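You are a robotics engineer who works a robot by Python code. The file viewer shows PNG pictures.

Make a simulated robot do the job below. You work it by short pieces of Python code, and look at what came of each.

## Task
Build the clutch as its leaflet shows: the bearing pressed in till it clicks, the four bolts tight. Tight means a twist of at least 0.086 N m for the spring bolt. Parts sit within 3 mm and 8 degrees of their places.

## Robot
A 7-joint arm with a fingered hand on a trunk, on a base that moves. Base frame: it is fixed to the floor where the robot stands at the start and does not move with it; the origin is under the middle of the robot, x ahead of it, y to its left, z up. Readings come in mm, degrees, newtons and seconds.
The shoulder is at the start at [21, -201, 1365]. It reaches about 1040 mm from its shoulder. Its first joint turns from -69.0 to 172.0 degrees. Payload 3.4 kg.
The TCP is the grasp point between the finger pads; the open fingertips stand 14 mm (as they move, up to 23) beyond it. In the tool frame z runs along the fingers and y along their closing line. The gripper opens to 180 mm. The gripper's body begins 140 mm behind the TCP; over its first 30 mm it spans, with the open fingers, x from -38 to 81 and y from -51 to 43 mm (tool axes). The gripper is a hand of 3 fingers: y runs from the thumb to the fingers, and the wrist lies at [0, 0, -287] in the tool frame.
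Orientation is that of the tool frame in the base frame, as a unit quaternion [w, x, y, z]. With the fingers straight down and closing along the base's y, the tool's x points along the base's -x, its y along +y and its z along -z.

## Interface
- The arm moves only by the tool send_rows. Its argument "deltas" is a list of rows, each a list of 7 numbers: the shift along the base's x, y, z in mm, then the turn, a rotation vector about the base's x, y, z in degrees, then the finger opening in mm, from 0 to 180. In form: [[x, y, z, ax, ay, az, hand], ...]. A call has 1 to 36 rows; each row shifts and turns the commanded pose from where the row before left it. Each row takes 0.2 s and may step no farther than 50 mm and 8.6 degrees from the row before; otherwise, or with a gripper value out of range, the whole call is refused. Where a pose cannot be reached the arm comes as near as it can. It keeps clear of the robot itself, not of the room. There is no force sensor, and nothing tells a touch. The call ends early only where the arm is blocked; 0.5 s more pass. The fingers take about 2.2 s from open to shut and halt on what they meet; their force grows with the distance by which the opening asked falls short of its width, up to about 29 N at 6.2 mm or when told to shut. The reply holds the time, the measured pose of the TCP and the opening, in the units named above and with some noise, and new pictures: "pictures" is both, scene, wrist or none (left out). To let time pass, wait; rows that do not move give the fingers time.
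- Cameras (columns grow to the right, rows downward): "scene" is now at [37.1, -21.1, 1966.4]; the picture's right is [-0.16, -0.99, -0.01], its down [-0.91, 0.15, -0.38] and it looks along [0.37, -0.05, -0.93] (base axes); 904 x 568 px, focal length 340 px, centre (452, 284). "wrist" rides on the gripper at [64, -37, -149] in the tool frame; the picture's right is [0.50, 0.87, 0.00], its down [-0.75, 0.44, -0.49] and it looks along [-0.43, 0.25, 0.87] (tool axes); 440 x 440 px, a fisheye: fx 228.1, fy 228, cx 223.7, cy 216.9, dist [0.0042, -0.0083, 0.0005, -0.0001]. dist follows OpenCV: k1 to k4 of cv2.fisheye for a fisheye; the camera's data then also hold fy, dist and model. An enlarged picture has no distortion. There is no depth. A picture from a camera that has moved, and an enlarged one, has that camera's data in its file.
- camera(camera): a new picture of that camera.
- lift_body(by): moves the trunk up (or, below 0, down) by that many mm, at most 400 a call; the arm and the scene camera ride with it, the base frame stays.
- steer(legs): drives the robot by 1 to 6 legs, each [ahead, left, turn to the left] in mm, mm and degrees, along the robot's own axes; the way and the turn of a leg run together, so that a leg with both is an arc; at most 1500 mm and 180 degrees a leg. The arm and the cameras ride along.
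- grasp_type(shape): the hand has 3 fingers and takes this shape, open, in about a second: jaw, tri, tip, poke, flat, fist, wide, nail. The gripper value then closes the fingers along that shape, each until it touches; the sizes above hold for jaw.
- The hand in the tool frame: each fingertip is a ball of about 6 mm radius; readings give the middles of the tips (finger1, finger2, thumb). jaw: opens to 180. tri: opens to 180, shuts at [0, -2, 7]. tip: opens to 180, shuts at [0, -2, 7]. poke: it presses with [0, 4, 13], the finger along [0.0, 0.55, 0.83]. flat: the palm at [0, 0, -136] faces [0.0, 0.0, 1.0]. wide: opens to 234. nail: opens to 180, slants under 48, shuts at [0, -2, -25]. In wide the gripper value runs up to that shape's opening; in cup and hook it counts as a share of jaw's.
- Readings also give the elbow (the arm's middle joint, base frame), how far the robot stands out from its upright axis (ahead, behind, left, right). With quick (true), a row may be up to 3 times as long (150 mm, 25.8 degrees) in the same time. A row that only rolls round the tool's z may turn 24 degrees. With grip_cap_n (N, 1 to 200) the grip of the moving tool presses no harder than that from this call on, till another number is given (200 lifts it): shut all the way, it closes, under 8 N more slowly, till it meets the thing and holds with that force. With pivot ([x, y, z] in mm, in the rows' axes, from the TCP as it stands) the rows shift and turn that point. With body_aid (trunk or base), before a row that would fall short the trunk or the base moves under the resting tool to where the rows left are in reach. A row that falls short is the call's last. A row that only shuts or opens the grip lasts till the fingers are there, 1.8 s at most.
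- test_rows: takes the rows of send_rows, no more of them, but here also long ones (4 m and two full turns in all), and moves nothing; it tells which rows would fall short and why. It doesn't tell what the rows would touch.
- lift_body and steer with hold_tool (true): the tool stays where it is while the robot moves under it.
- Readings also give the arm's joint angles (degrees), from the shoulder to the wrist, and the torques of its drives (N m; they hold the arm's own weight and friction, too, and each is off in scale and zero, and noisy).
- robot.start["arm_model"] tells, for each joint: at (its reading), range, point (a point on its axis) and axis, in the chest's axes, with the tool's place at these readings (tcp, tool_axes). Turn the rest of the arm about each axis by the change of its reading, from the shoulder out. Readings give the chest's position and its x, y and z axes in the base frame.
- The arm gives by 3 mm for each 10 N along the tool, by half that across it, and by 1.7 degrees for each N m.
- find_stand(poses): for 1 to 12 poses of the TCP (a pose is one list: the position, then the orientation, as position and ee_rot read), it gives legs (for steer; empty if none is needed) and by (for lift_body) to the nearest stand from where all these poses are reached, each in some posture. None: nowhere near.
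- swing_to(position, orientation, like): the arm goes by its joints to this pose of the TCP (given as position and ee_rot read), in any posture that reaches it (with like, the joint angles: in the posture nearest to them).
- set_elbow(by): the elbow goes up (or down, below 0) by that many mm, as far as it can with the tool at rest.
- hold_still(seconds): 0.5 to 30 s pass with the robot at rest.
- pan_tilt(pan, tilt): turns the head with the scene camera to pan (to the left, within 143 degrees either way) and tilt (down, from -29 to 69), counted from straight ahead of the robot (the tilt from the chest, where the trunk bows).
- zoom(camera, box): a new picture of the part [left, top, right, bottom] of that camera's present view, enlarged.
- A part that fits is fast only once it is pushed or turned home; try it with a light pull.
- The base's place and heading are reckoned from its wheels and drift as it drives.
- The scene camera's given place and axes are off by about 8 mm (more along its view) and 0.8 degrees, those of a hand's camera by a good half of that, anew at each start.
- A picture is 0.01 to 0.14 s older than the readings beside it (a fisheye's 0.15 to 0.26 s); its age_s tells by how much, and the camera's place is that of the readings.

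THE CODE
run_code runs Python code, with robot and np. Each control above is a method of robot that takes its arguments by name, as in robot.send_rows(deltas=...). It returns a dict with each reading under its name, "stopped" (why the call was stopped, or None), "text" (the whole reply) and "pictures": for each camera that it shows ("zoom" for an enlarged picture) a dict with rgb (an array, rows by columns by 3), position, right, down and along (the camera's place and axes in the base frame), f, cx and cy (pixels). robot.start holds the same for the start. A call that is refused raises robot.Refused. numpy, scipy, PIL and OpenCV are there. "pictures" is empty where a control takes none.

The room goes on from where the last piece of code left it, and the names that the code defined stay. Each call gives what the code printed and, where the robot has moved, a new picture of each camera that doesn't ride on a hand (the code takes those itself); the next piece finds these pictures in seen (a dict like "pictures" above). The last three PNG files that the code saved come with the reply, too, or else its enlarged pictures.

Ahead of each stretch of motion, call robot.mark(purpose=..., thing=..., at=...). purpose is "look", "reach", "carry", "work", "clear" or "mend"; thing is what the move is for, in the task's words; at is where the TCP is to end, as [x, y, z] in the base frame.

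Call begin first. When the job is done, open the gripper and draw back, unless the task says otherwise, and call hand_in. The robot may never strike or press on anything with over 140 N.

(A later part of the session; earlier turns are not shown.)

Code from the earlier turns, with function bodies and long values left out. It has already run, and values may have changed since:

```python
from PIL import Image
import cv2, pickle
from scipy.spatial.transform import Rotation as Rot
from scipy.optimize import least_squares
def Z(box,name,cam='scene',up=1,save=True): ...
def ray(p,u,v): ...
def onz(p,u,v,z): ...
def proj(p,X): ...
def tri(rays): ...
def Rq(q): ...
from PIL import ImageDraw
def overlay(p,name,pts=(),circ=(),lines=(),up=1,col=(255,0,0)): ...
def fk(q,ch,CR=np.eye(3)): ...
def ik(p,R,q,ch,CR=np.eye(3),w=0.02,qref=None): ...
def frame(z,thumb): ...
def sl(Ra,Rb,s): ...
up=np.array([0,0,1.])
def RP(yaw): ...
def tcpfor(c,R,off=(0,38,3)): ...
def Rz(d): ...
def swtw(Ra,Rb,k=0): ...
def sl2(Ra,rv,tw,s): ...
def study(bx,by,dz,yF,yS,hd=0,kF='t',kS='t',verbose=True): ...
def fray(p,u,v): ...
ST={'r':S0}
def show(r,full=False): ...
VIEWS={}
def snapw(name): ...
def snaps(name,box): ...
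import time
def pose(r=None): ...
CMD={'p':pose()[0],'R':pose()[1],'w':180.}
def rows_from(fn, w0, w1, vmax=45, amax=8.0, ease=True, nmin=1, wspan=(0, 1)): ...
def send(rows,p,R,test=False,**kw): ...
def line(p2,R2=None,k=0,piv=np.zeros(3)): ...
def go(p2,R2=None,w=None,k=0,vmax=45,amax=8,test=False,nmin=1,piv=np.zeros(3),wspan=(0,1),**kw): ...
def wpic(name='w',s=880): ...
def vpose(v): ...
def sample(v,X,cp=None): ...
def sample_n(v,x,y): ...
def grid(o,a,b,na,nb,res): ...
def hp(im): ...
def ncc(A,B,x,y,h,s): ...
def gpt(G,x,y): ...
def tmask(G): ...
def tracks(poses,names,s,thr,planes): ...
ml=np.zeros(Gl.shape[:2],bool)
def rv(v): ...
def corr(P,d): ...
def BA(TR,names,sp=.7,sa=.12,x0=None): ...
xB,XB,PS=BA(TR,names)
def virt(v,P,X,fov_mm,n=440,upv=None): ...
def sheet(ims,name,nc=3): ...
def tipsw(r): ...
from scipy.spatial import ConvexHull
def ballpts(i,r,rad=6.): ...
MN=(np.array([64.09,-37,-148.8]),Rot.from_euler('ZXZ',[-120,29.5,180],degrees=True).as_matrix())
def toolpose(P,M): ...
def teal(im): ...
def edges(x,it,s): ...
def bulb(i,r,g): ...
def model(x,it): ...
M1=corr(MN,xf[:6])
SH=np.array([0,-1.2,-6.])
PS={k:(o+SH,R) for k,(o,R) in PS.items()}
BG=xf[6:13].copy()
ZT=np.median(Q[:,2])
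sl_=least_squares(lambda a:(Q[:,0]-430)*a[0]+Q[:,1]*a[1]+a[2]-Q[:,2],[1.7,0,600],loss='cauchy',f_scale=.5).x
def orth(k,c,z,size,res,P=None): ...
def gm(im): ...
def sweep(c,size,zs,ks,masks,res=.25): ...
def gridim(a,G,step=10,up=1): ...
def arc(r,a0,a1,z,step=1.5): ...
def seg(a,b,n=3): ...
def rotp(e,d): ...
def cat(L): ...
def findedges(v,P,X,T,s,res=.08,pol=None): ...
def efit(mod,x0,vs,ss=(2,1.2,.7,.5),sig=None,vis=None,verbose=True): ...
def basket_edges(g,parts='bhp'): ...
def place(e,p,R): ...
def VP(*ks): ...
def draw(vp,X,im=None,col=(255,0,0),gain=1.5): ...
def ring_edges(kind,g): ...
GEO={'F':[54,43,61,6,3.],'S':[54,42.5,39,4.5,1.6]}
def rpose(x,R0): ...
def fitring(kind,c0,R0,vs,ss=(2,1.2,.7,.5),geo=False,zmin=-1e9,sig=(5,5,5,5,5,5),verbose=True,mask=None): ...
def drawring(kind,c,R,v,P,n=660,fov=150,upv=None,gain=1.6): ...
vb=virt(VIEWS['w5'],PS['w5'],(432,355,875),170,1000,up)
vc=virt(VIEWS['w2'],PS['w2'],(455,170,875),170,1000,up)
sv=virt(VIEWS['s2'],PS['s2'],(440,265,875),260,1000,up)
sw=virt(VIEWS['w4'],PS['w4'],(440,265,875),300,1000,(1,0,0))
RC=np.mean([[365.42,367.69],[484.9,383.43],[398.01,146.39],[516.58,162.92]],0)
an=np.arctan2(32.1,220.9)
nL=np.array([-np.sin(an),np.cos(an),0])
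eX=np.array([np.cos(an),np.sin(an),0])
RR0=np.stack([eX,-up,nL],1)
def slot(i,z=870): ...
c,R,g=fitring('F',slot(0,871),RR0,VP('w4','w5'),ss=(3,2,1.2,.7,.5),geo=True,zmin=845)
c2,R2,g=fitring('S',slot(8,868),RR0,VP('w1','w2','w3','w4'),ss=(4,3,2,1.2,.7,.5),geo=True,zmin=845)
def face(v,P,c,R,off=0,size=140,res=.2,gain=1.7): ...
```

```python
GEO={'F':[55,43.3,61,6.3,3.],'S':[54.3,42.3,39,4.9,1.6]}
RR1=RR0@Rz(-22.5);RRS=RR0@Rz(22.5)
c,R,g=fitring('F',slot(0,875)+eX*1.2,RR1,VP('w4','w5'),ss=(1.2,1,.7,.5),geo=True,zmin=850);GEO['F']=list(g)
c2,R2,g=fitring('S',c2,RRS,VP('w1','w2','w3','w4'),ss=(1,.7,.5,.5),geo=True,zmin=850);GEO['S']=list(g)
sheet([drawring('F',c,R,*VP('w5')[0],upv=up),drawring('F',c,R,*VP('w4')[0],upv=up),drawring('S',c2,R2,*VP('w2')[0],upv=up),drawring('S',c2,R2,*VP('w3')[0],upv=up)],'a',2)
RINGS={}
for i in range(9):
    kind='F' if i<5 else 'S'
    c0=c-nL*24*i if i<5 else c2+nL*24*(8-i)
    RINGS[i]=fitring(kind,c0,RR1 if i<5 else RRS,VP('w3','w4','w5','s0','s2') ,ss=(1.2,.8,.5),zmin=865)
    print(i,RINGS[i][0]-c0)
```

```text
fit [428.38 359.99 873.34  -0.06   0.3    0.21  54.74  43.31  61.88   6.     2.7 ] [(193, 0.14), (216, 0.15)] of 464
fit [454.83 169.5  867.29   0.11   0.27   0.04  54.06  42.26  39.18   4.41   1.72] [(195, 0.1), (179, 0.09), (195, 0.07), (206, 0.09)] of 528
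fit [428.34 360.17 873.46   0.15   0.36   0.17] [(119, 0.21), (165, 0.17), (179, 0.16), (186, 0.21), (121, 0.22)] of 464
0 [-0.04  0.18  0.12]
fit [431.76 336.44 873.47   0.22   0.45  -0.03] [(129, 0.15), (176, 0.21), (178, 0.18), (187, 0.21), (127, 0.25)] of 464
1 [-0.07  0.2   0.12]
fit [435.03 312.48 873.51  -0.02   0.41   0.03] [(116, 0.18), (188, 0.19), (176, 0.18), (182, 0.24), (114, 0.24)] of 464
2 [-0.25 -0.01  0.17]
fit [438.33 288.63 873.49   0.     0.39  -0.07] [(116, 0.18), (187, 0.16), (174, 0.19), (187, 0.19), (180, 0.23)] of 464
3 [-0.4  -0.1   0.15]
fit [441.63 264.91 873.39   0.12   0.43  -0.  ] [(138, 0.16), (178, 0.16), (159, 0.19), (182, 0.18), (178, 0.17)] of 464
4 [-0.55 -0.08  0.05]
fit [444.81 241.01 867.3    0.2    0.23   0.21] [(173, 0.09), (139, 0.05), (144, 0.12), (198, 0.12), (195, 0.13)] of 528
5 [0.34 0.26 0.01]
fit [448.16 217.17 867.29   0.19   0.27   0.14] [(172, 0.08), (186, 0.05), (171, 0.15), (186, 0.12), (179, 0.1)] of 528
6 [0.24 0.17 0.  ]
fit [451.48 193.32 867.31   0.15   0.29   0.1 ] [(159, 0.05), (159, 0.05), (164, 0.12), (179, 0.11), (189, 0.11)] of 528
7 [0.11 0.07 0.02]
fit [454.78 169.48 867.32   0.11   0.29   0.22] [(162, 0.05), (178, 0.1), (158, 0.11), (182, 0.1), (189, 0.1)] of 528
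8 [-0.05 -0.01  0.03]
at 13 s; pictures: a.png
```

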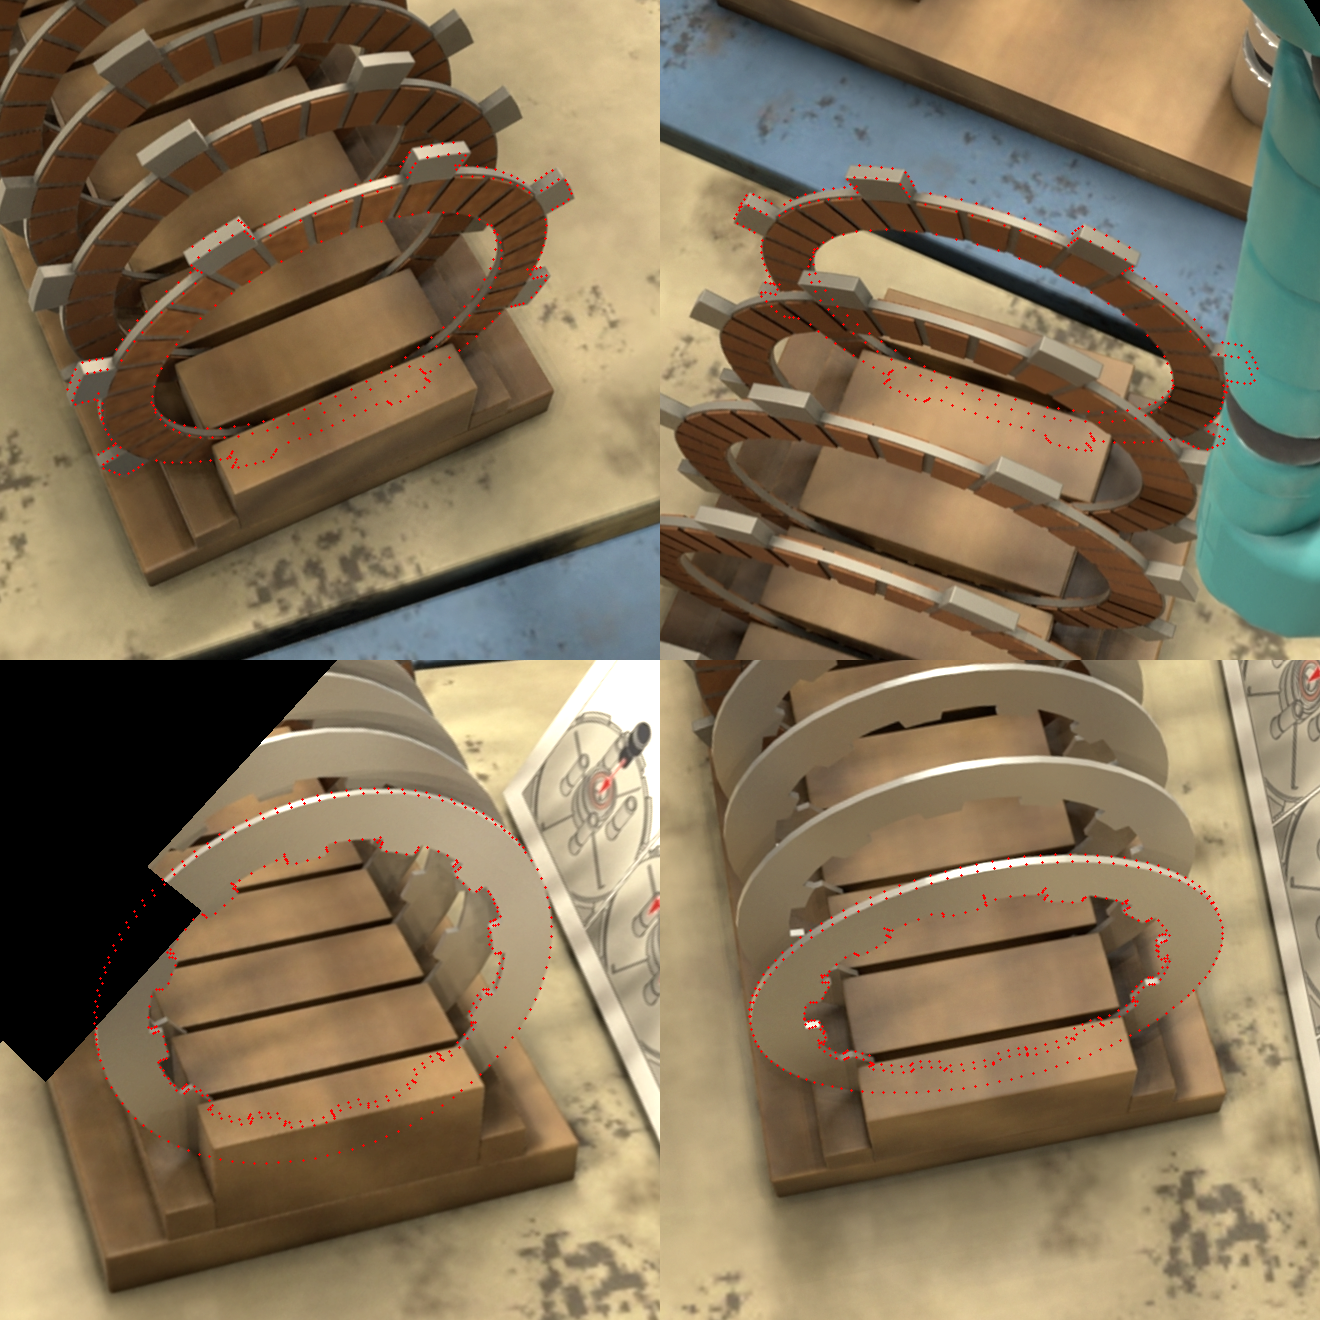

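```python
Gt=grid((620,560,ZT),(0,-1,0),(-1,0,0),1920,720,.5)
def lz(x,y): return (x-430)*sl_[0]+y*sl_[1]+sl_[2]
la=np.array([0,-1,-sl_[1]]);la/=np.linalg.norm(la);ln=np.array([sl_[0],sl_[1],-1]);ln/=np.linalg.norm(ln);lb2=np.cross(la,ln);lb2*=-np.sign(lb2[2])
Gl=grid(np.array([692,350,lz(692,350)]),la,lb2,920,620,.5)
def tmask2(G):
    x,y=G[...,0],G[...,1];m=(x>290)&(x<535)&(y<392)&(y>-108)
    m&=~((x>312)&(x<492)&(y>-82)&(y<96));m&=~((x>358)&(y>135));m|=(y>408)&(y<442)&(x>295)&(x<580)
    m|=(y<-368)&(y>-385)&(x>295)&(x<490)
    for b_ in((345,150),(502,-17),(555,-128)): m&=np.hypot(x-b_[0],y-b_[1])>24
    return m
REF=[]
for G,mask,ks in((Gt,tmask2(Gt),('s1','s0')),(Gl,ml,('w1','s0'))):
    used=np.zeros(mask.shape,np.uint8)
    for k in ks[:1]:
        a,m=sample(VIEWS[k],G,PS[k]);I=hp(a);ok=cv2.erode(m.astype(np.uint8),np.ones((45,45)))>0
        c_=cv2.goodFeaturesToTrack(I,220,.008,20,mask=(mask&ok).astype(np.uint8),blockSize=15)[:,0].astype(int)
        REF.append((G,I,c_));print(len(c_))
SCOR=xB[6:12].copy()
def prior(v):
    P=vpose(v)
    if v['cam']=='wrist':
        p,R=toolpose(P,MN);return p+R@M1[0],R@M1[1]
    o,R=corr(P,SCOR);return o+SH,R
WOFF={'t':np.zeros(3),'R':np.eye(3)}
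def locate(v,verbose=True,s0=14,extra=None):
    P=prior(v);P=(WOFF['R']@P[0]+WOFF['t'],WOFF['R']@P[1]);Pp=P;d=np.zeros(6)
    for s in (s0,5):
        X=[];Y=[];cnt=[]
        for G,I,cs in REF:
            a,m=sample(v,G,P);J=hp(a);ok=cv2.erode(m.astype(np.uint8),np.ones((37,37)))>0;n0=len(X)
            for x,y in cs:
                if not ok[y,x]: continue
                q=ncc(I,J,x,y,18,s)
                if q and q[2]>.72: X.append(gpt(G,x,y));C=(gpt(G,q[0],q[1])-P[0])@P[1];Y.append(C[:2]/C[2])
            cnt.append(len(X)-n0)
        X=np.array(X).reshape(-1,3);Y=np.array(Y).reshape(-1,2)
        def res(d,c,raw=False):
            o,R=corr(Pp,d);C=(X-o)@R;e=((C[:,:2]/C[:,2:]-Y)*C[:,2:]).ravel()
            if raw: return e
            return np.r_[np.sign(e)*np.sqrt(c*c*np.log1p((e/c)**2))/.2,d[:3]/2,d[3:]/.3]
        for c in ((3,1,.3) if s==s0 else (.3,.2)): d=least_squares(res,d,args=(c,)).x
        P=corr(Pp,d)
    e=res(d,0,True)
    if verbose: print('locate',v['cam'],cnt,'med',round(float(np.median(abs(e))),2) if len(e) else None,'d',d)
    return P
NV=[10]
def look(scene=False,box=(385,240,665,345),verbose=True):
    NV[0]+=1;k='w%d'%NV[0];snapw(k);PS[k]=locate(VIEWS[k],verbose);ST['k']=k
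    p,R=toolpose(PS[k],M1);ST['p'],ST['R']=p,R
    if verbose: print(k,'tool',p,'minus cmd',p-CMD['p'],np.degrees(Rot.from_matrix(R@CMD['R'].T).as_rotvec()))
    if scene:
        k2='s%d'%NV[0];snaps(k2,list(box));PS[k2]=locate(VIEWS[k2],verbose);ST['ks']=k2
    return p,R
t0=time.time()
for k in('w2','w4','w5','s5'):
    P=locate(VIEWS[k]);print(P[0]-PS[k][0],np.degrees(Rot.from_matrix(P[1]@PS[k][1].T).as_rotvec()))
print(time.time()-t0)
def graspF(i,beta,zc=-1):
    c,Rr=RINGS[i];b=np.radians(beta);n=Rr[:,2]
    G=frame(Rr[:,1]*np.cos(b)-n*np.sin(b),n);return c-G@[0,42.1,zc],G
gp,gR=graspF(0,12);print(gp,gR[:,2],CMD['p'])
pre=gp-RINGS[0][1][:,1]*95;print(pre)
go(pre,gR,test=True)
```

```text
156
220
locate wrist [70, 193] med 0.05 d [-0.53  1.22 -0.2   0.1   0.11 -0.24]
[-0.03  0.   -0.03] [ 0.   -0.01 -0.  ]
locate wrist [73, 13] med 0.06 d [ 1.6   2.33  2.18  0.13 -0.2   0.28]
[-0.73  0.09  0.19] [-0.01 -0.12 -0.01]
locate wrist [88, 33] med 0.06 d [-0.05  0.36  0.06 -0.09 -0.2   0.15]
[ 0.09  0.22 -0.17] [-0.03 -0.   -0.02]
locate scene [91, 78] med 0.03 d [ 0.    0.17 -0.02  0.   -0.02 -0.01]
[-0.1  -0.05 -0.04] [ 0.01 -0.01 -0.01]
16.977755546569824
[426.3  401.3  864.65] [ 0.4  -0.15 -0.91] [ 427.39  404.06 1013.05]
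[390.62 395.87 952.53]
4 every row is in reach
fingertips at the last pose, as now bent (base frame): [[462.0, 364.0, 982.0], [325.0, 345.0, 925.0], [386.0, 481.0, 930.0]]
at 13 s; pictures: scene
```

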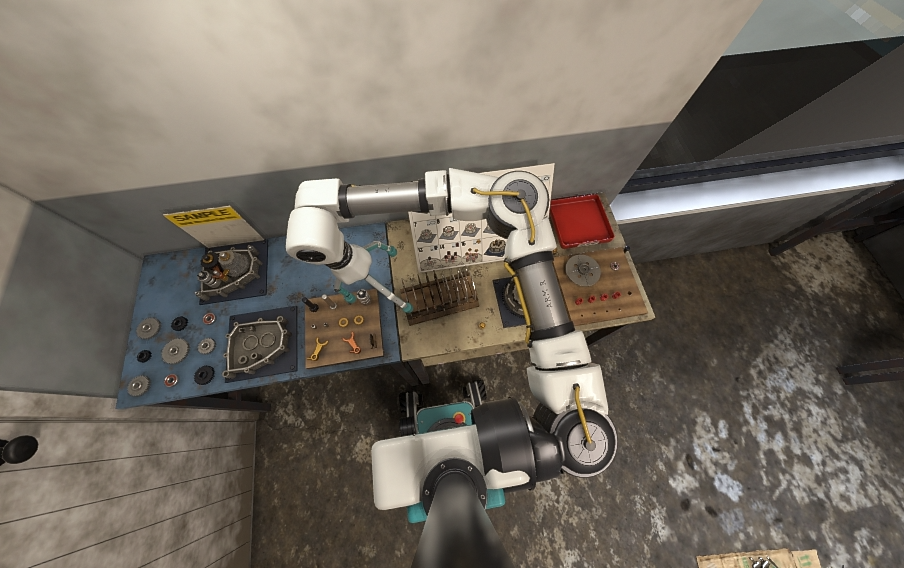

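```python
def chain(wps,piv=np.zeros(3),blend=25.):
    """wps: list of (p,R[,k]); corners are rounded by overlapping the segments"""
    piv=np.array(piv,float);p,R=CMD['p'],CMD['R'];R0=R;a0=p+R@piv;S=[]
    for w in wps:
        p2=np.array(w[0],float);R2=R if w[1] is None else w[1];r_,tw=swtw(R,R2,w[2] if len(w)>2 else 0)
        dp=(p2+R2@piv)-(p+R@piv);L=max(np.linalg.norm(dp),np.hypot(np.degrees(np.linalg.norm(r_)),tw)*2.5,1e-3)
        S.append((dp,R,r_,tw,L));p,R=p2,R2
    Ls=[s[4] for s in S];T=np.r_[0,np.cumsum(Ls)];B=[0]+[min(blend,Ls[i]*.45,Ls[i+1]*.45) for i in range(len(S)-1)]+[0]
    def ramp(t,b): return max(t,0) if abs(t)>=b else (t+b)**2/(4*b)
    def fn(s):
        t=s*T[-1];a=a0.copy();R=R0
        for i,(dp,Ra,r_,tw,L) in enumerate(S):
            u=(ramp(t-T[i],B[i])-ramp(t-T[i+1],B[i+1]))/L;a=a+dp*u;R=sl2(Ra,r_,tw,u)@Ra.T@R
        return a-R@piv,R
    return fn
def path(wps,w=None,piv=np.zeros(3),blend=25.,vmax=45,amax=8,test=False,wspan=(0,1),tail=1,nmin=1,**kw):
    w=CMD['w'] if w is None else w
    rows,p,R=rows_from(chain(wps,piv,blend),CMD['w'],w,vmax,amax,wspan=wspan,nmin=nmin)
    rows+=[[0,0,0,0,0,0,rows[-1][6]]]*tail
    return send(rows,p,R,test,**kw)
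BIAS={'p':np.zeros(3),'r':np.zeros(3)}
def upbias():
    BIAS['p']=ST['p']-CMD['p'];BIAS['r']=np.degrees(Rot.from_matrix(ST['R']@CMD['R'].T).as_rotvec())
def cm(p,R): return np.array(p)-BIAS['p'],rv(-BIAS['r'])@R
def bright(vp,g=1.5): return Image.fromarray(np.clip(vp['rgb']*g,0,255).astype(np.uint8))
robot.mark(purpose='reach',thing='friction plate',at=list(gp))
ay=RINGS[0][1][:,1]
path([(pre,gR),(gp-ay*22,gR)],vmax=30)
look(True);upbias()
sheet([drawring('F',*RINGS[0],*VP(ST['k'])[0],fov=200),drawring('F',*RINGS[0],*VP(ST['ks'])[0],fov=300,upv=up)],'a',2)
```

```text
t 15.0 pos [415.1, 403.0, 887.0] q [0.086, 0.975, 0.048, 0.198] w 160.7 stopped None
  joints [104.0, -1.1, -105.8, 106.3, -103.9, 87.4, 13.3] tq [19.83, 2.41, 9.22, 0.14, 0.4, 0.03, -0.01] tips [[74.7, 43.1, 7.4], [-74.3, 43.7, 7.9], [0.6, -86.3, 7.2]]
  err [-2.94  2.96  2.  ] [0.04 0.12 0.08]
locate wrist [70, 2] med 0.05 d [-1.87  1.78 -1.29 -0.01  0.02 -0.35]
w11 tool [411.96 404.55 887.08] minus cmd [-6.08  4.51  2.07] [-0.04  0.18  0.32]
locate scene [83, 26] med 0.04 d [ 0.12  0.12  0.19 -0.   -0.02 -0.01]
at 15 s; pictures: scene, a.png
```

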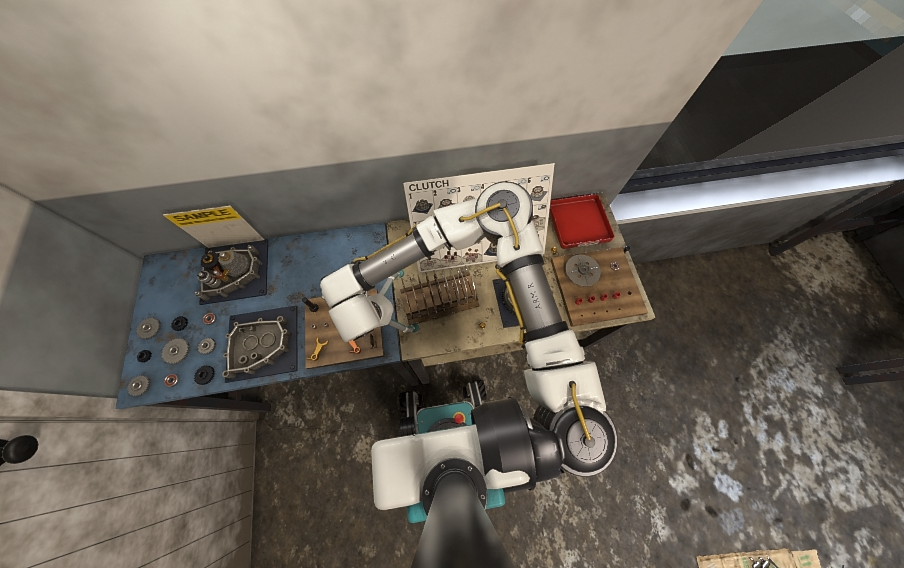

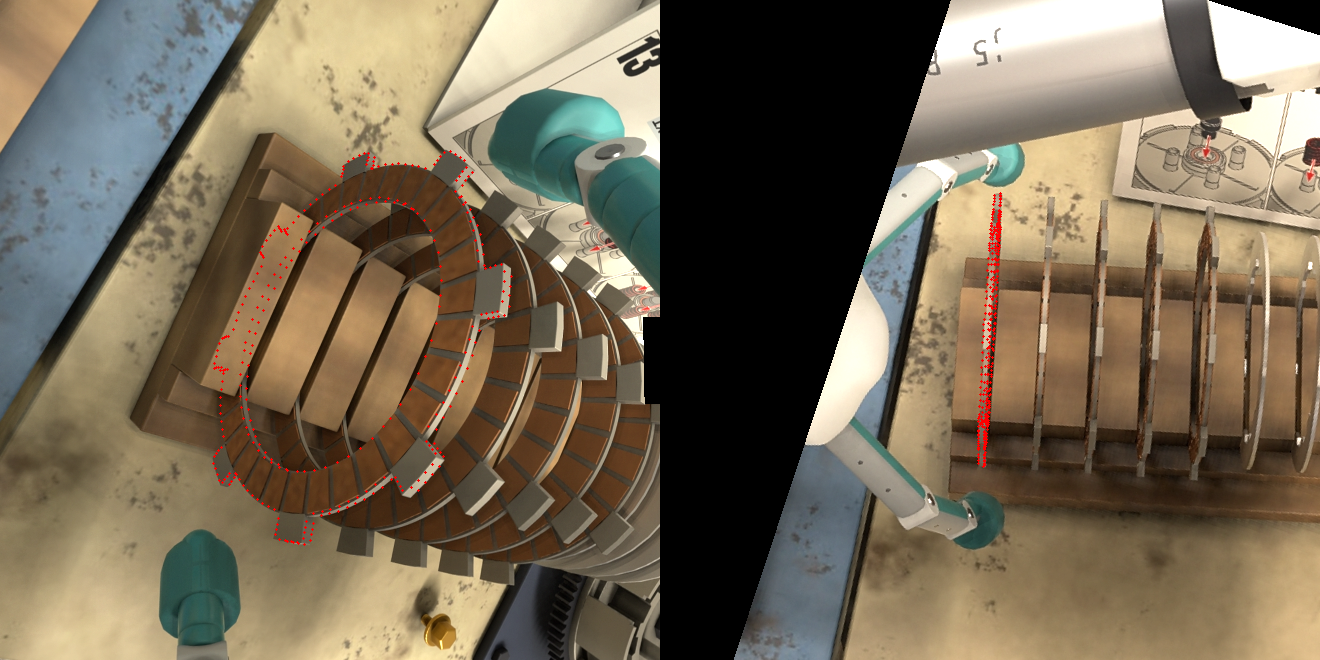

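```python
def drawpads(vp,p,R,r,im=None,which=(0,1,2),gain=1.5):
    im=im or bright(vp,gain);d=ImageDraw.Draw(im);r=np.broadcast_to(r,3)
    for i in which:
        for Q in(bulb(i,r[i],BG),ballpts(i,r[i],6.3)):
            Q=proj(vp,p+Q@R.T);h=ConvexHull(Q).vertices;d.line([tuple(Q[j]) for j in list(h)+[h[0]]],fill=(255,255,0))
    return im
def padcheck(r,ks,which=(0,1,2),name='a'):
    ims=[];r=np.broadcast_to(r,3)
    for k in ks:
        for i in which:
            X=ST['p']+ST['R']@bulb(i,r[i],BG).mean(0);ims.append(drawpads(virt(VIEWS[k],PS[k],X,55,400),ST['p'],ST['R'],r,which=[i]))
    sheet(ims,name,len(which))
padcheck(86.3,[ST['k'],ST['ks']])
print(ST['r']['text'])
```

```text
clock: 15.0
position: [415.1, 403.0, 887.0]
ee_rot: [0.086, 0.975, 0.048, 0.198]
width: 160.7
shape: jaw
fingertips: [[74.7, 43.1, 7.4], [-74.3, 43.7, 7.9], [0.6, -86.3, 7.2]]
joint angles: [104.0, -1.1, -105.8, 106.3, -103.9, 87.4, 13.3]
joint torques: [19.83, 2.41, 9.22, 0.14, 0.4, 0.03, -0.01]
elbow: [411.7, 135.7, 1277.4]
joints allow a turn about the tool's z of: [170.0, -180.0]
trunk travel left (down, up): [-321.0, 221.0]
robot x, y, heading: [0.4, 296.7, 0.3]
stands out: [502.0, 261.0, 251.0, 266.0]
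chest position: [20.0, 296.1, 1213.9]
chest axes: [[0.9983, 0.004, -0.0585], [-0.004, 1.0, 0.0013], [0.0586, -0.0011, 0.9983]]
head pan, tilt: [-9.0, 67.7]
at 15 s; pictures: a.png
```

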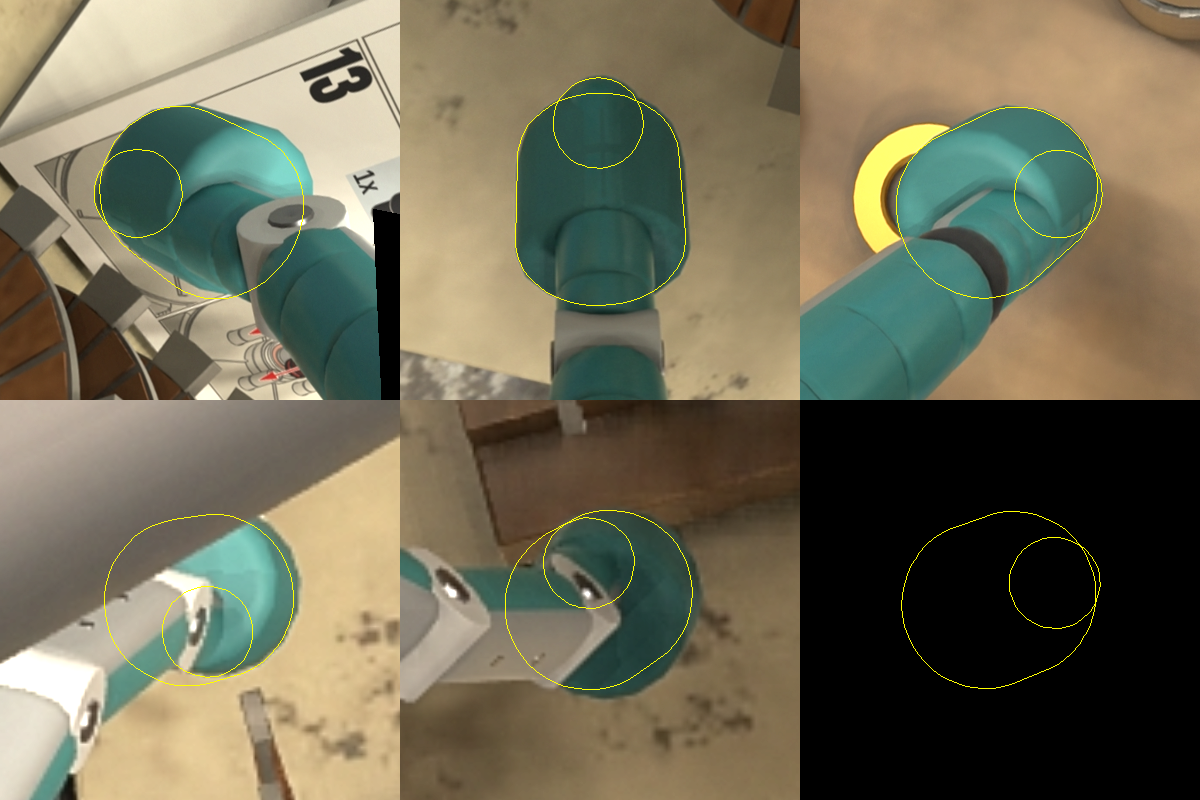

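```python
path([cm(gp,gR)],w=154,vmax=15,wspan=(.3,1))
look(True);upbias()
print('ring in tool',ST['R'].T@(RINGS[0][0]-ST['p']))
sheet([drawring('F',*RINGS[0],*VP(ST['k'])[0],fov=200),bright(virt(*VP(ST['ks'])[0],RINGS[0][0],200,660,up))],'a',2)
```

```text
t 16.2 pos [431.1, 399.0, 864.0] q [0.086, 0.975, 0.048, 0.198] w 153.5 stopped None
  joints [102.1, -0.5, -107.9, 104.5, -106.2, 85.5, 11.9] tq [20.27, 2.1, 9.33, -0.2, 0.42, 0.01, -0.06] tips [[71.5, 40.3, 6.3], [-72.2, 41.0, 7.2], [-0.6, -84.4, 6.8]]
  err [-1.28  2.2   1.42] [0.   0.31 0.4 ]
locate wrist [62, 1] med 0.05 d [-3.43  2.58 -1.31  0.09  0.07 -0.38]
w12 tool [426.05 401.44 863.9 ] minus cmd [-6.33  4.65  1.31] [-0.04  0.32  0.71]
locate scene [85, 26] med 0.04 d [ 0.08  0.23  0.01  0.   -0.02 -0.01]
ring in tool [ 0.22 42.39 -1.69]
at 16 s; pictures: scene, a.png
```

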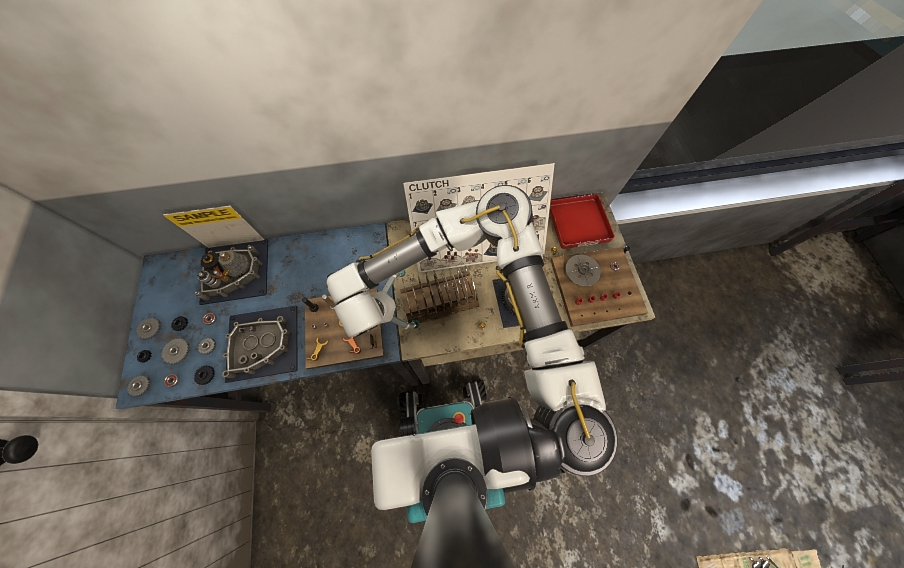

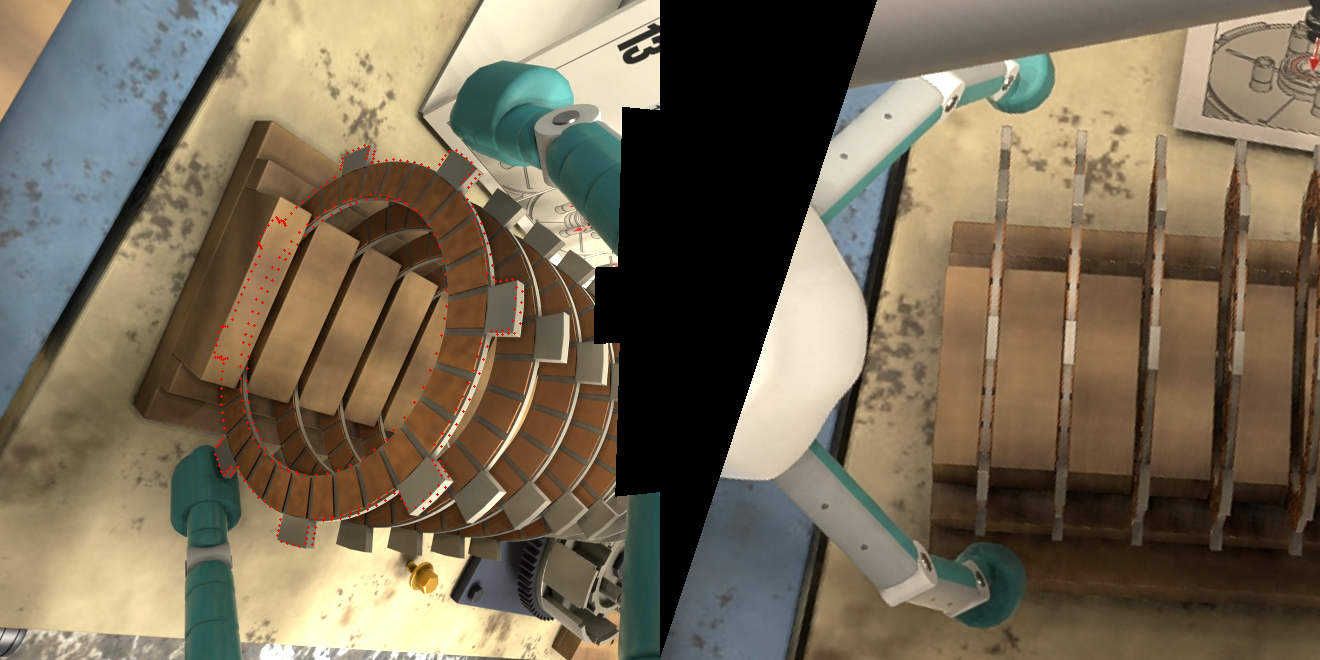

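```python
def grip(w,cap=None,n=1):
    kw={} if cap is None else dict(grip_cap_n=cap)
    return send([[0,0,0,0,0,0,w]]*n,CMD['p'],CMD['R'],**kw)
grip(138,14,2)
look(True)
c,R=fitring('F',*RINGS[0],VP(ST['k']),ss=(1.5,1,.5),zmin=850)
print('ring in tool',ST['R'].T@(c-ST['p']),c-RINGS[0][0])
sheet([drawring('F',c,R,*VP(ST['k'])[0],fov=200),bright(virt(*VP(ST['ks'])[0],RINGS[0][0],200,660,up))],'a',2)
```

```text
t 18.3 pos [431.3, 399.1, 863.9] q [0.085, 0.975, 0.049, 0.197] w 139.0 stopped None
  joints [102.2, -0.5, -107.9, 104.6, -106.3, 85.4, 11.8] tq [21.27, 2.59, 8.99, 0.42, 0.71, 0.46, 0.05] tips [[67.2, 37.8, 7.4], [-65.8, 37.7, 6.3], [-0.6, -74.8, 7.8]]
  err [-1.08  2.3   1.32] [0.08 0.43 0.52]
locate wrist [62, 1] med 0.05 d [-3.22  1.62 -0.48  0.12  0.05 -0.36]
w13 tool [427.13 401.57 862.87] minus cmd [-5.25  4.78  0.29] [-0.03  0.32  0.86]
locate scene [85, 26] med 0.04 d [ 0.07  0.19  0.06  0.   -0.02 -0.01]
fit [429.9  361.73 875.14   0.5    0.63   0.02] [(117, 0.16)] of 464
ring in tool [ 1.78 41.52 -4.21] [1.56 1.56 1.68]
at 18 s; pictures: scene, a.png
```

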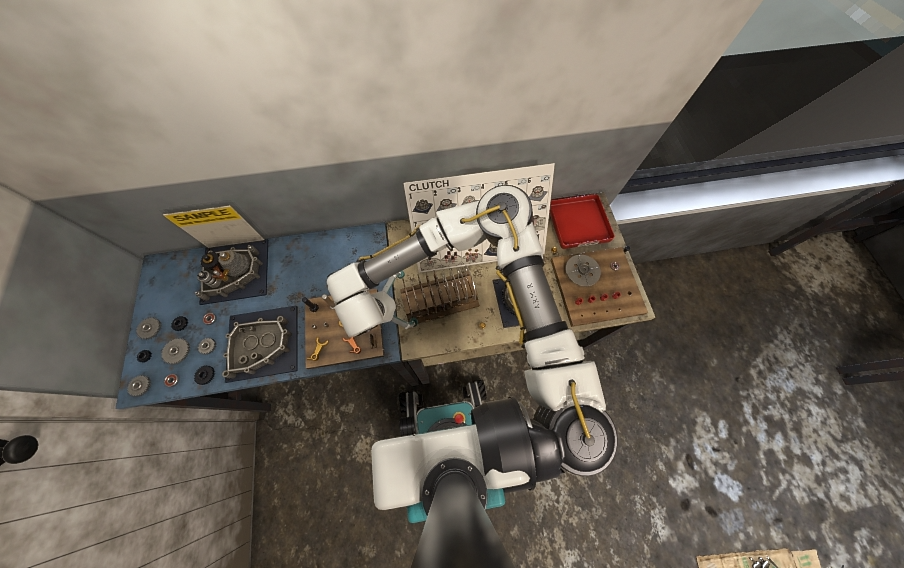

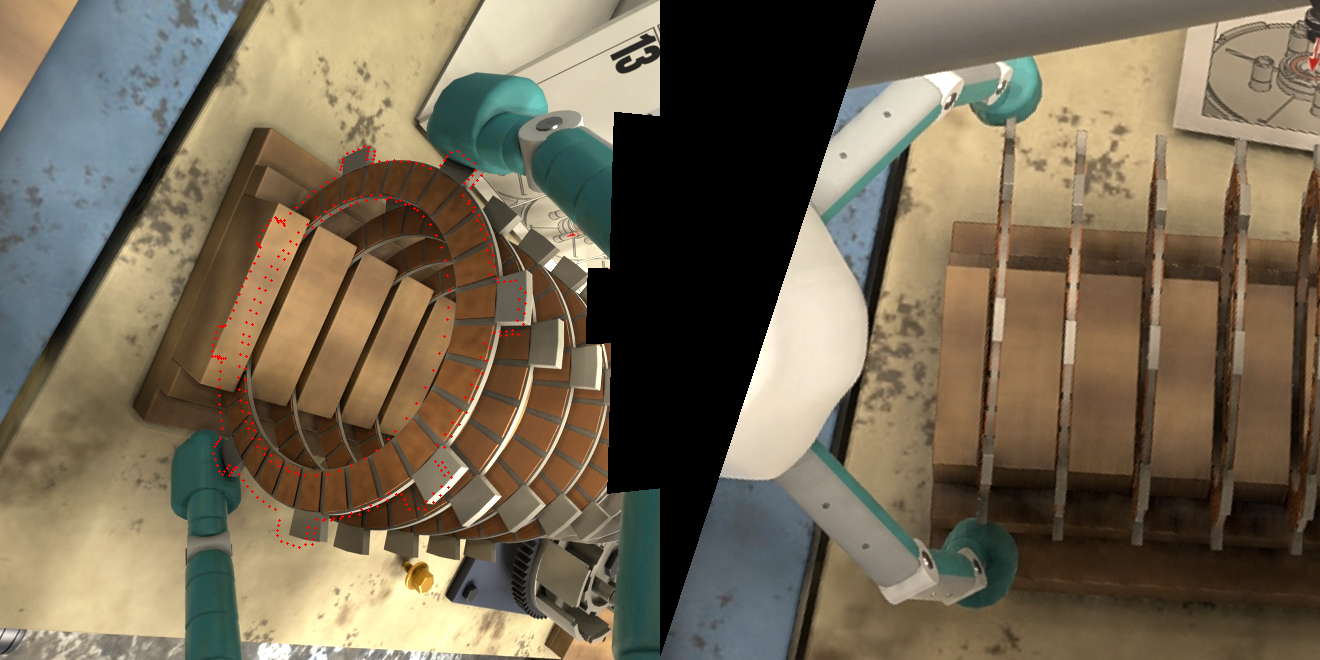

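```python
def ringscore_maps(v,P,c,fov=190,n=760):
    vp=virt(v,P,c,fov,n);f=np.log(vp['rgb'].astype(np.float32)+12);f=cv2.GaussianBlur(f,(0,0),1.2)
    gx=cv2.Sobel(f,-1,1,0)/8;gy=cv2.Sobel(f,-1,0,1)/8
    a,b,c_=(gx*gx).sum(-1),(gx*gy).sum(-1),(gy*gy).sum(-1);m=a+c_;k=1/(m+.03**2)
    bad=cv2.dilate(((teal(vp['rgb'])>.3)|(vp['rgb'].sum(-1)==0)).astype(np.uint8),np.ones((7,7)))==0
    return vp,np.dstack([(a-c_)*k*bad,2*b*k*bad]).astype(np.float32)
def coarse(kind,c,R,vs,zmin=-1e9,sp=3,sa=3,seed=0,iters=14,N=300):
    E=ring_edges(kind,GEO[kind]);maps=[ringscore_maps(v,P,c) for v,P in vs];sel=[]
    X=E[0]@R.T+c
    for v,P in vs:
        d=P[0]-X;d/=np.linalg.norm(d,axis=1)[:,None];sel.append((((d@R[:,2])*E[3]>.03)|(((E[2]@R.T)*d).sum(1)>.03))&(X[:,2]>zmin))
    rng=np.random.default_rng(seed);mu=np.zeros(6);C=np.diag(np.array([sp]*3+[sa]*3,float)**2)
    for it in range(iters):
        sg=max(5*(1-it/(iters*.75)),.8);B=[cv2.GaussianBlur(m,(0,0),sg) for _,m in maps]
        xs=rng.multivariate_normal(mu,C,N);sc=np.zeros(N);Rs=R@Rot.from_rotvec(np.radians(xs[:,3:])).as_matrix()
        for (vp,_),Bm,s in zip(maps,B,sel):
            X=np.einsum('nij,kj->nki',Rs,E[0][s])+c+xs[:,None,:3];T=np.einsum('nij,kj->nki',Rs,E[1][s])
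            uv=proj(vp,X.reshape(-1,3));t=proj(vp,(X+.2*T).reshape(-1,3))-uv;t/=np.linalg.norm(t,axis=1)[:,None]
            uv=uv.reshape(N,-1,2).astype(np.float32);t=t.reshape(N,-1,2);q=cv2.remap(Bm,uv[...,0],uv[...,1],cv2.INTER_LINEAR)
            sc+=(q[...,0]*(t[...,1]**2-t[...,0]**2)-q[...,1]*2*t[...,0]*t[...,1]).mean(1)
        el=xs[np.argsort(-sc)[:N//8]];C=.5*C+.5*np.cov(el.T)+np.eye(6)*.003;mu=el.mean(0)
    return c+mu[:3],R@rv(mu[3:]),sc.max()/len(vs)
def findring(kind,c,R,vs,zmin=-1e9,sp=2,sa=3,tries=3,verbose=True):
    rs=[coarse(kind,c,R,vs,zmin,sp,sa,s,iters=22) for s in range(tries)];c,R,s=max(rs,key=lambda r:r[2])
    if verbose: print('scores',[round(float(r[2]),2) for r in rs])
    return fitring(kind,c,R,vs,ss=(.8,.5,.4),zmin=zmin,sig=(2,2,2,2,2,2),verbose=verbose)
def intool(c,R,pair=0):
    G=ST['R']@Rz(-pair);ct=G.T@(c-ST['p']);Rt=G.T@R
    print('ring in grasp frame',ct,'x axis',np.round(Rt[:,0],3),'normal',np.round(Rt[:,2],3),'beta',round(float(np.degrees(np.arcsin(abs(Rt[2,2])))),1))
    return ST['R'].T@(c-ST['p']),ST['R'].T@R
t0=time.time()
c,R=findring('F',*RINGS[0],VP(ST['k'],ST['ks']),850);print(time.time()-t0)
HOLD=intool(c,R);print(c-RINGS[0][0],np.degrees(Rot.from_matrix(RINGS[0][1].T@R).as_rotvec()))
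sheet([drawring('F',c,R,*VP(ST['k'])[0],fov=170),drawring('F',c,R,*VP(ST['ks'])[0],fov=170,upv=up)],'a',2)
padcheck([77,76,75],[ST['k'],ST['ks']],(0,1),'b')
```

```text
scores [0.73, 0.73, 0.73]
fit [431.88 358.73 873.81  -0.1    0.02   0.07] [(208, 0.2), (152, 0.12)] of 464
10.312682151794434
ring in grasp frame [ 2.69 44.35 -1.78] x axis [1.   0.02 0.03] normal [ 0.02 -0.97 -0.22] beta 12.7
[ 3.54 -1.44  0.35] [0.99 0.88 1.72]
at 18 s; pictures: a.png, b.png
```

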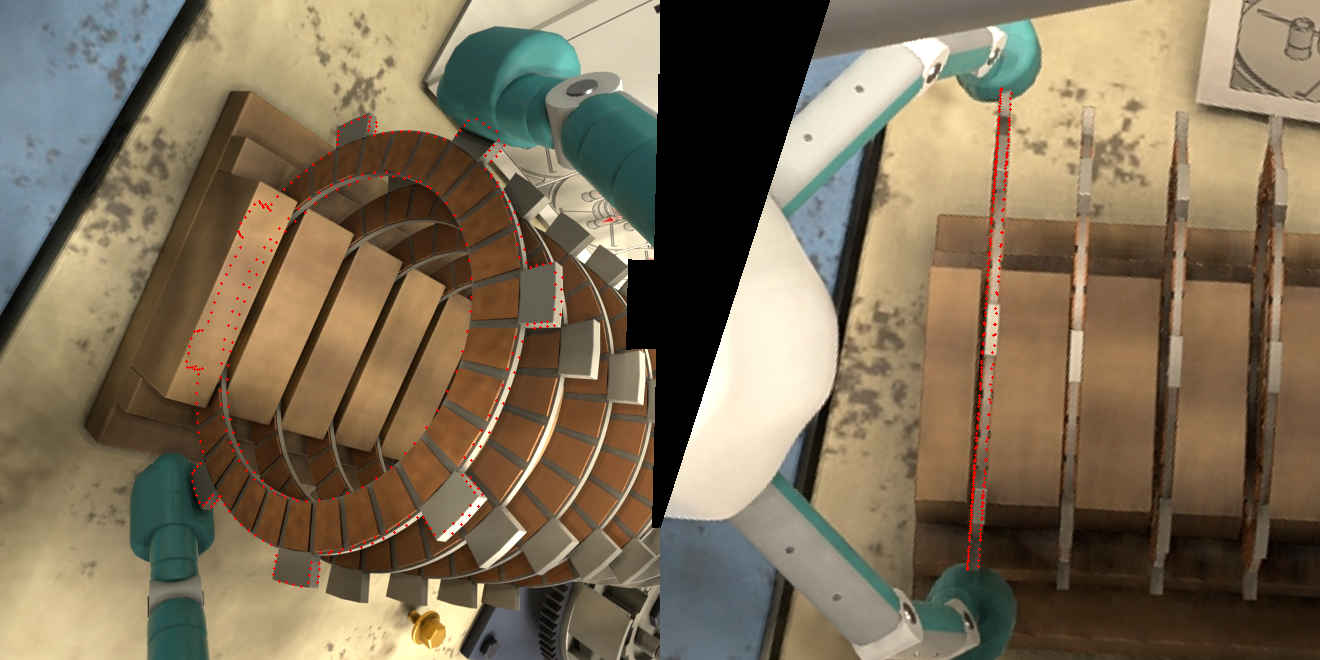

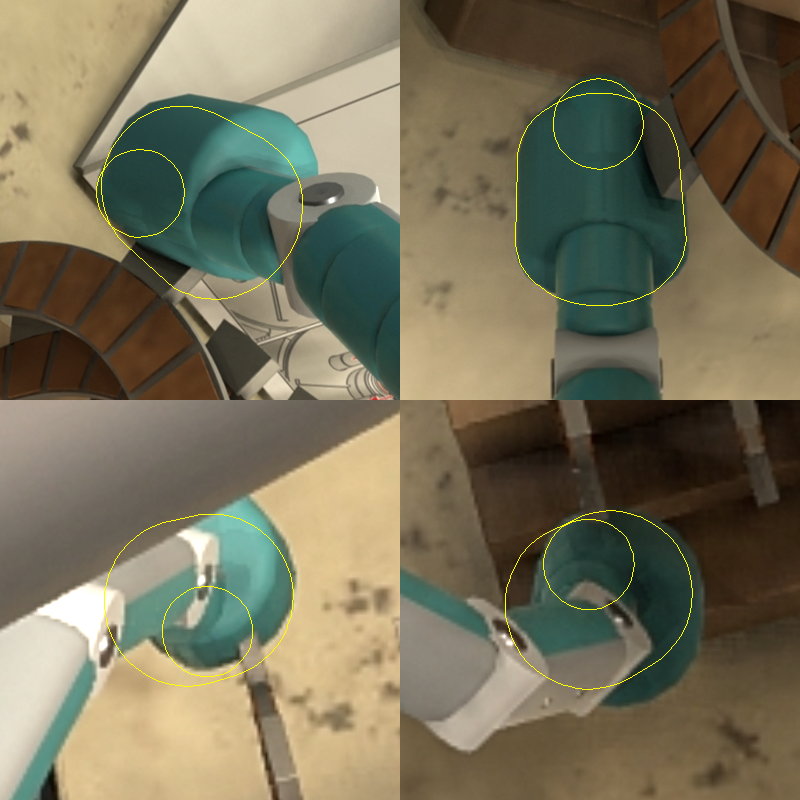

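```python
robot.mark(purpose='carry',thing='friction plate',at=[400,7,890])
p=CMD['p'].copy()
path([(p+[0,0,45],None),(p+[-5,-5,135],None)],vmax=22)
def held(pair=0,kind='F',scene=True,sp=1.5,sa=3,tries=2,zmin=-1e9,box=(385,215,665,345)):
    global HOLD
    look(scene,box)
    c0=ST['p']+ST['R']@HOLD[0];R0=ST['R']@HOLD[1];vs=VP(ST['k'],ST['ks']) if scene else VP(ST['k'])
    c,R=findring(kind,c0,R0,vs,zmin,sp,sa,tries);HOLD=intool(c,R,pair);ST['c'],ST['Rr']=c,R
    sheet([drawring(kind,c,R,*v,fov=180,upv=up if i else None) for i,v in enumerate(vs)],'a',2)
    return c,R
c,R=held()
```

```text
t 20.5 pos [424.6, 391.9, 996.6] q [0.086, 0.975, 0.044, 0.198] w 138.5 stopped None
  joints [112.9, 3.9, -97.3, 107.0, -93.8, 92.4, 6.8] tq [20.79, 2.5, 9.88, -1.97, 0.58, 0.15, -0.07] tips [[65.1, 37.2, 7.7], [-65.8, 37.7, 6.3], [-0.6, -74.8, 7.8]]
  err [-2.78  0.1  -0.98] [ 0.09  0.27 -0.05]
locate wrist [94, 65] med 0.06 d [-2.68  1.2   0.59  0.12  0.03 -0.41]
w14 tool [421.42 394.35 995.43] minus cmd [-5.96  2.55 -2.16] [0.3  0.42 0.38]
locate scene [91, 68] med 0.04 d [ 0.25  0.22 -0.02 -0.   -0.03 -0.01]
scores [0.28, 0.28]
fit [ 419.62  355.78 1006.19    0.05   -0.56   -0.13] [(146, 0.19), (120, 0.16)] of 464
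ring in grasp frame [-2.44 39.71 -4.93] x axis [ 0.99  0.   -0.15] normal [-0.03 -0.98 -0.22] beta 12.6
at 20 s; pictures: scene, a.png
```

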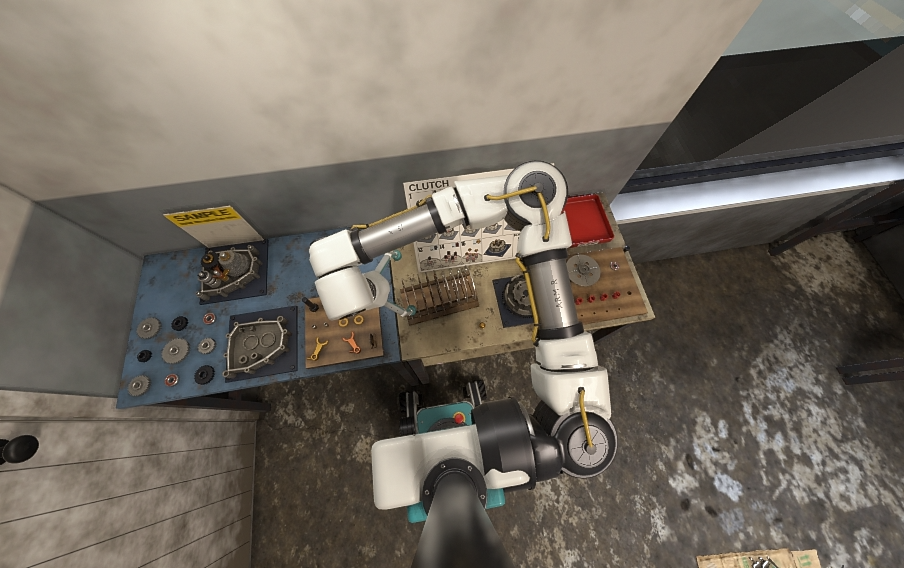

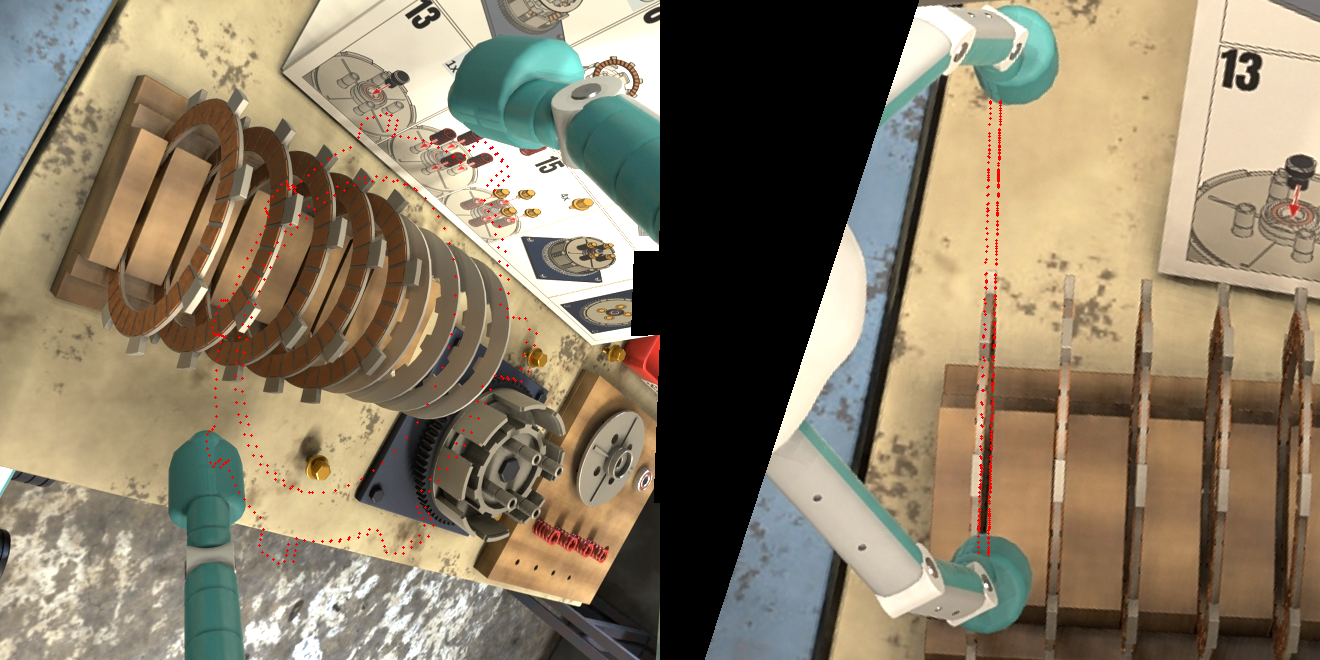

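```python
cF,RF1=findring('F',*RINGS[0],VP(ST['k'],ST['ks']),850,2,3,2);print(cF-RINGS[0][0],np.degrees(Rot.from_matrix(RINGS[0][1].T@RF1).as_rotvec()))
ims=[]
for k in('w13','w14'):
    p,R=toolpose(PS[k],M1)
    for i in range(3):
        X=p+R@bulb(i,75.3,BG).mean(0);ims.append(drawpads(virt(VIEWS[k],PS[k],X,60,480),p,R,75.3,which=[i],gain=2))
sheet(ims,'a',3)
ims=[]
for k in('13','14'):
    p,R=toolpose(PS['w'+k],M1)
    for i in range(2):
        X=p+R@bulb(i,75.3,BG).mean(0);ims.append(drawpads(virt(VIEWS['s'+k],PS['s'+k],X,60,480),p,R,75.3,which=[i],gain=2))
sheet(ims,'b',2)
```

```text
scores [0.61, 0.6]
fit [428.61 360.27 872.91   0.27  -0.14  -0.41] [(223, 0.13), (122, 0.18)] of 464
[ 0.27  0.1  -0.55] [-0.17 -0.1   0.13]
at 20 s; pictures: a.png, b.png
```

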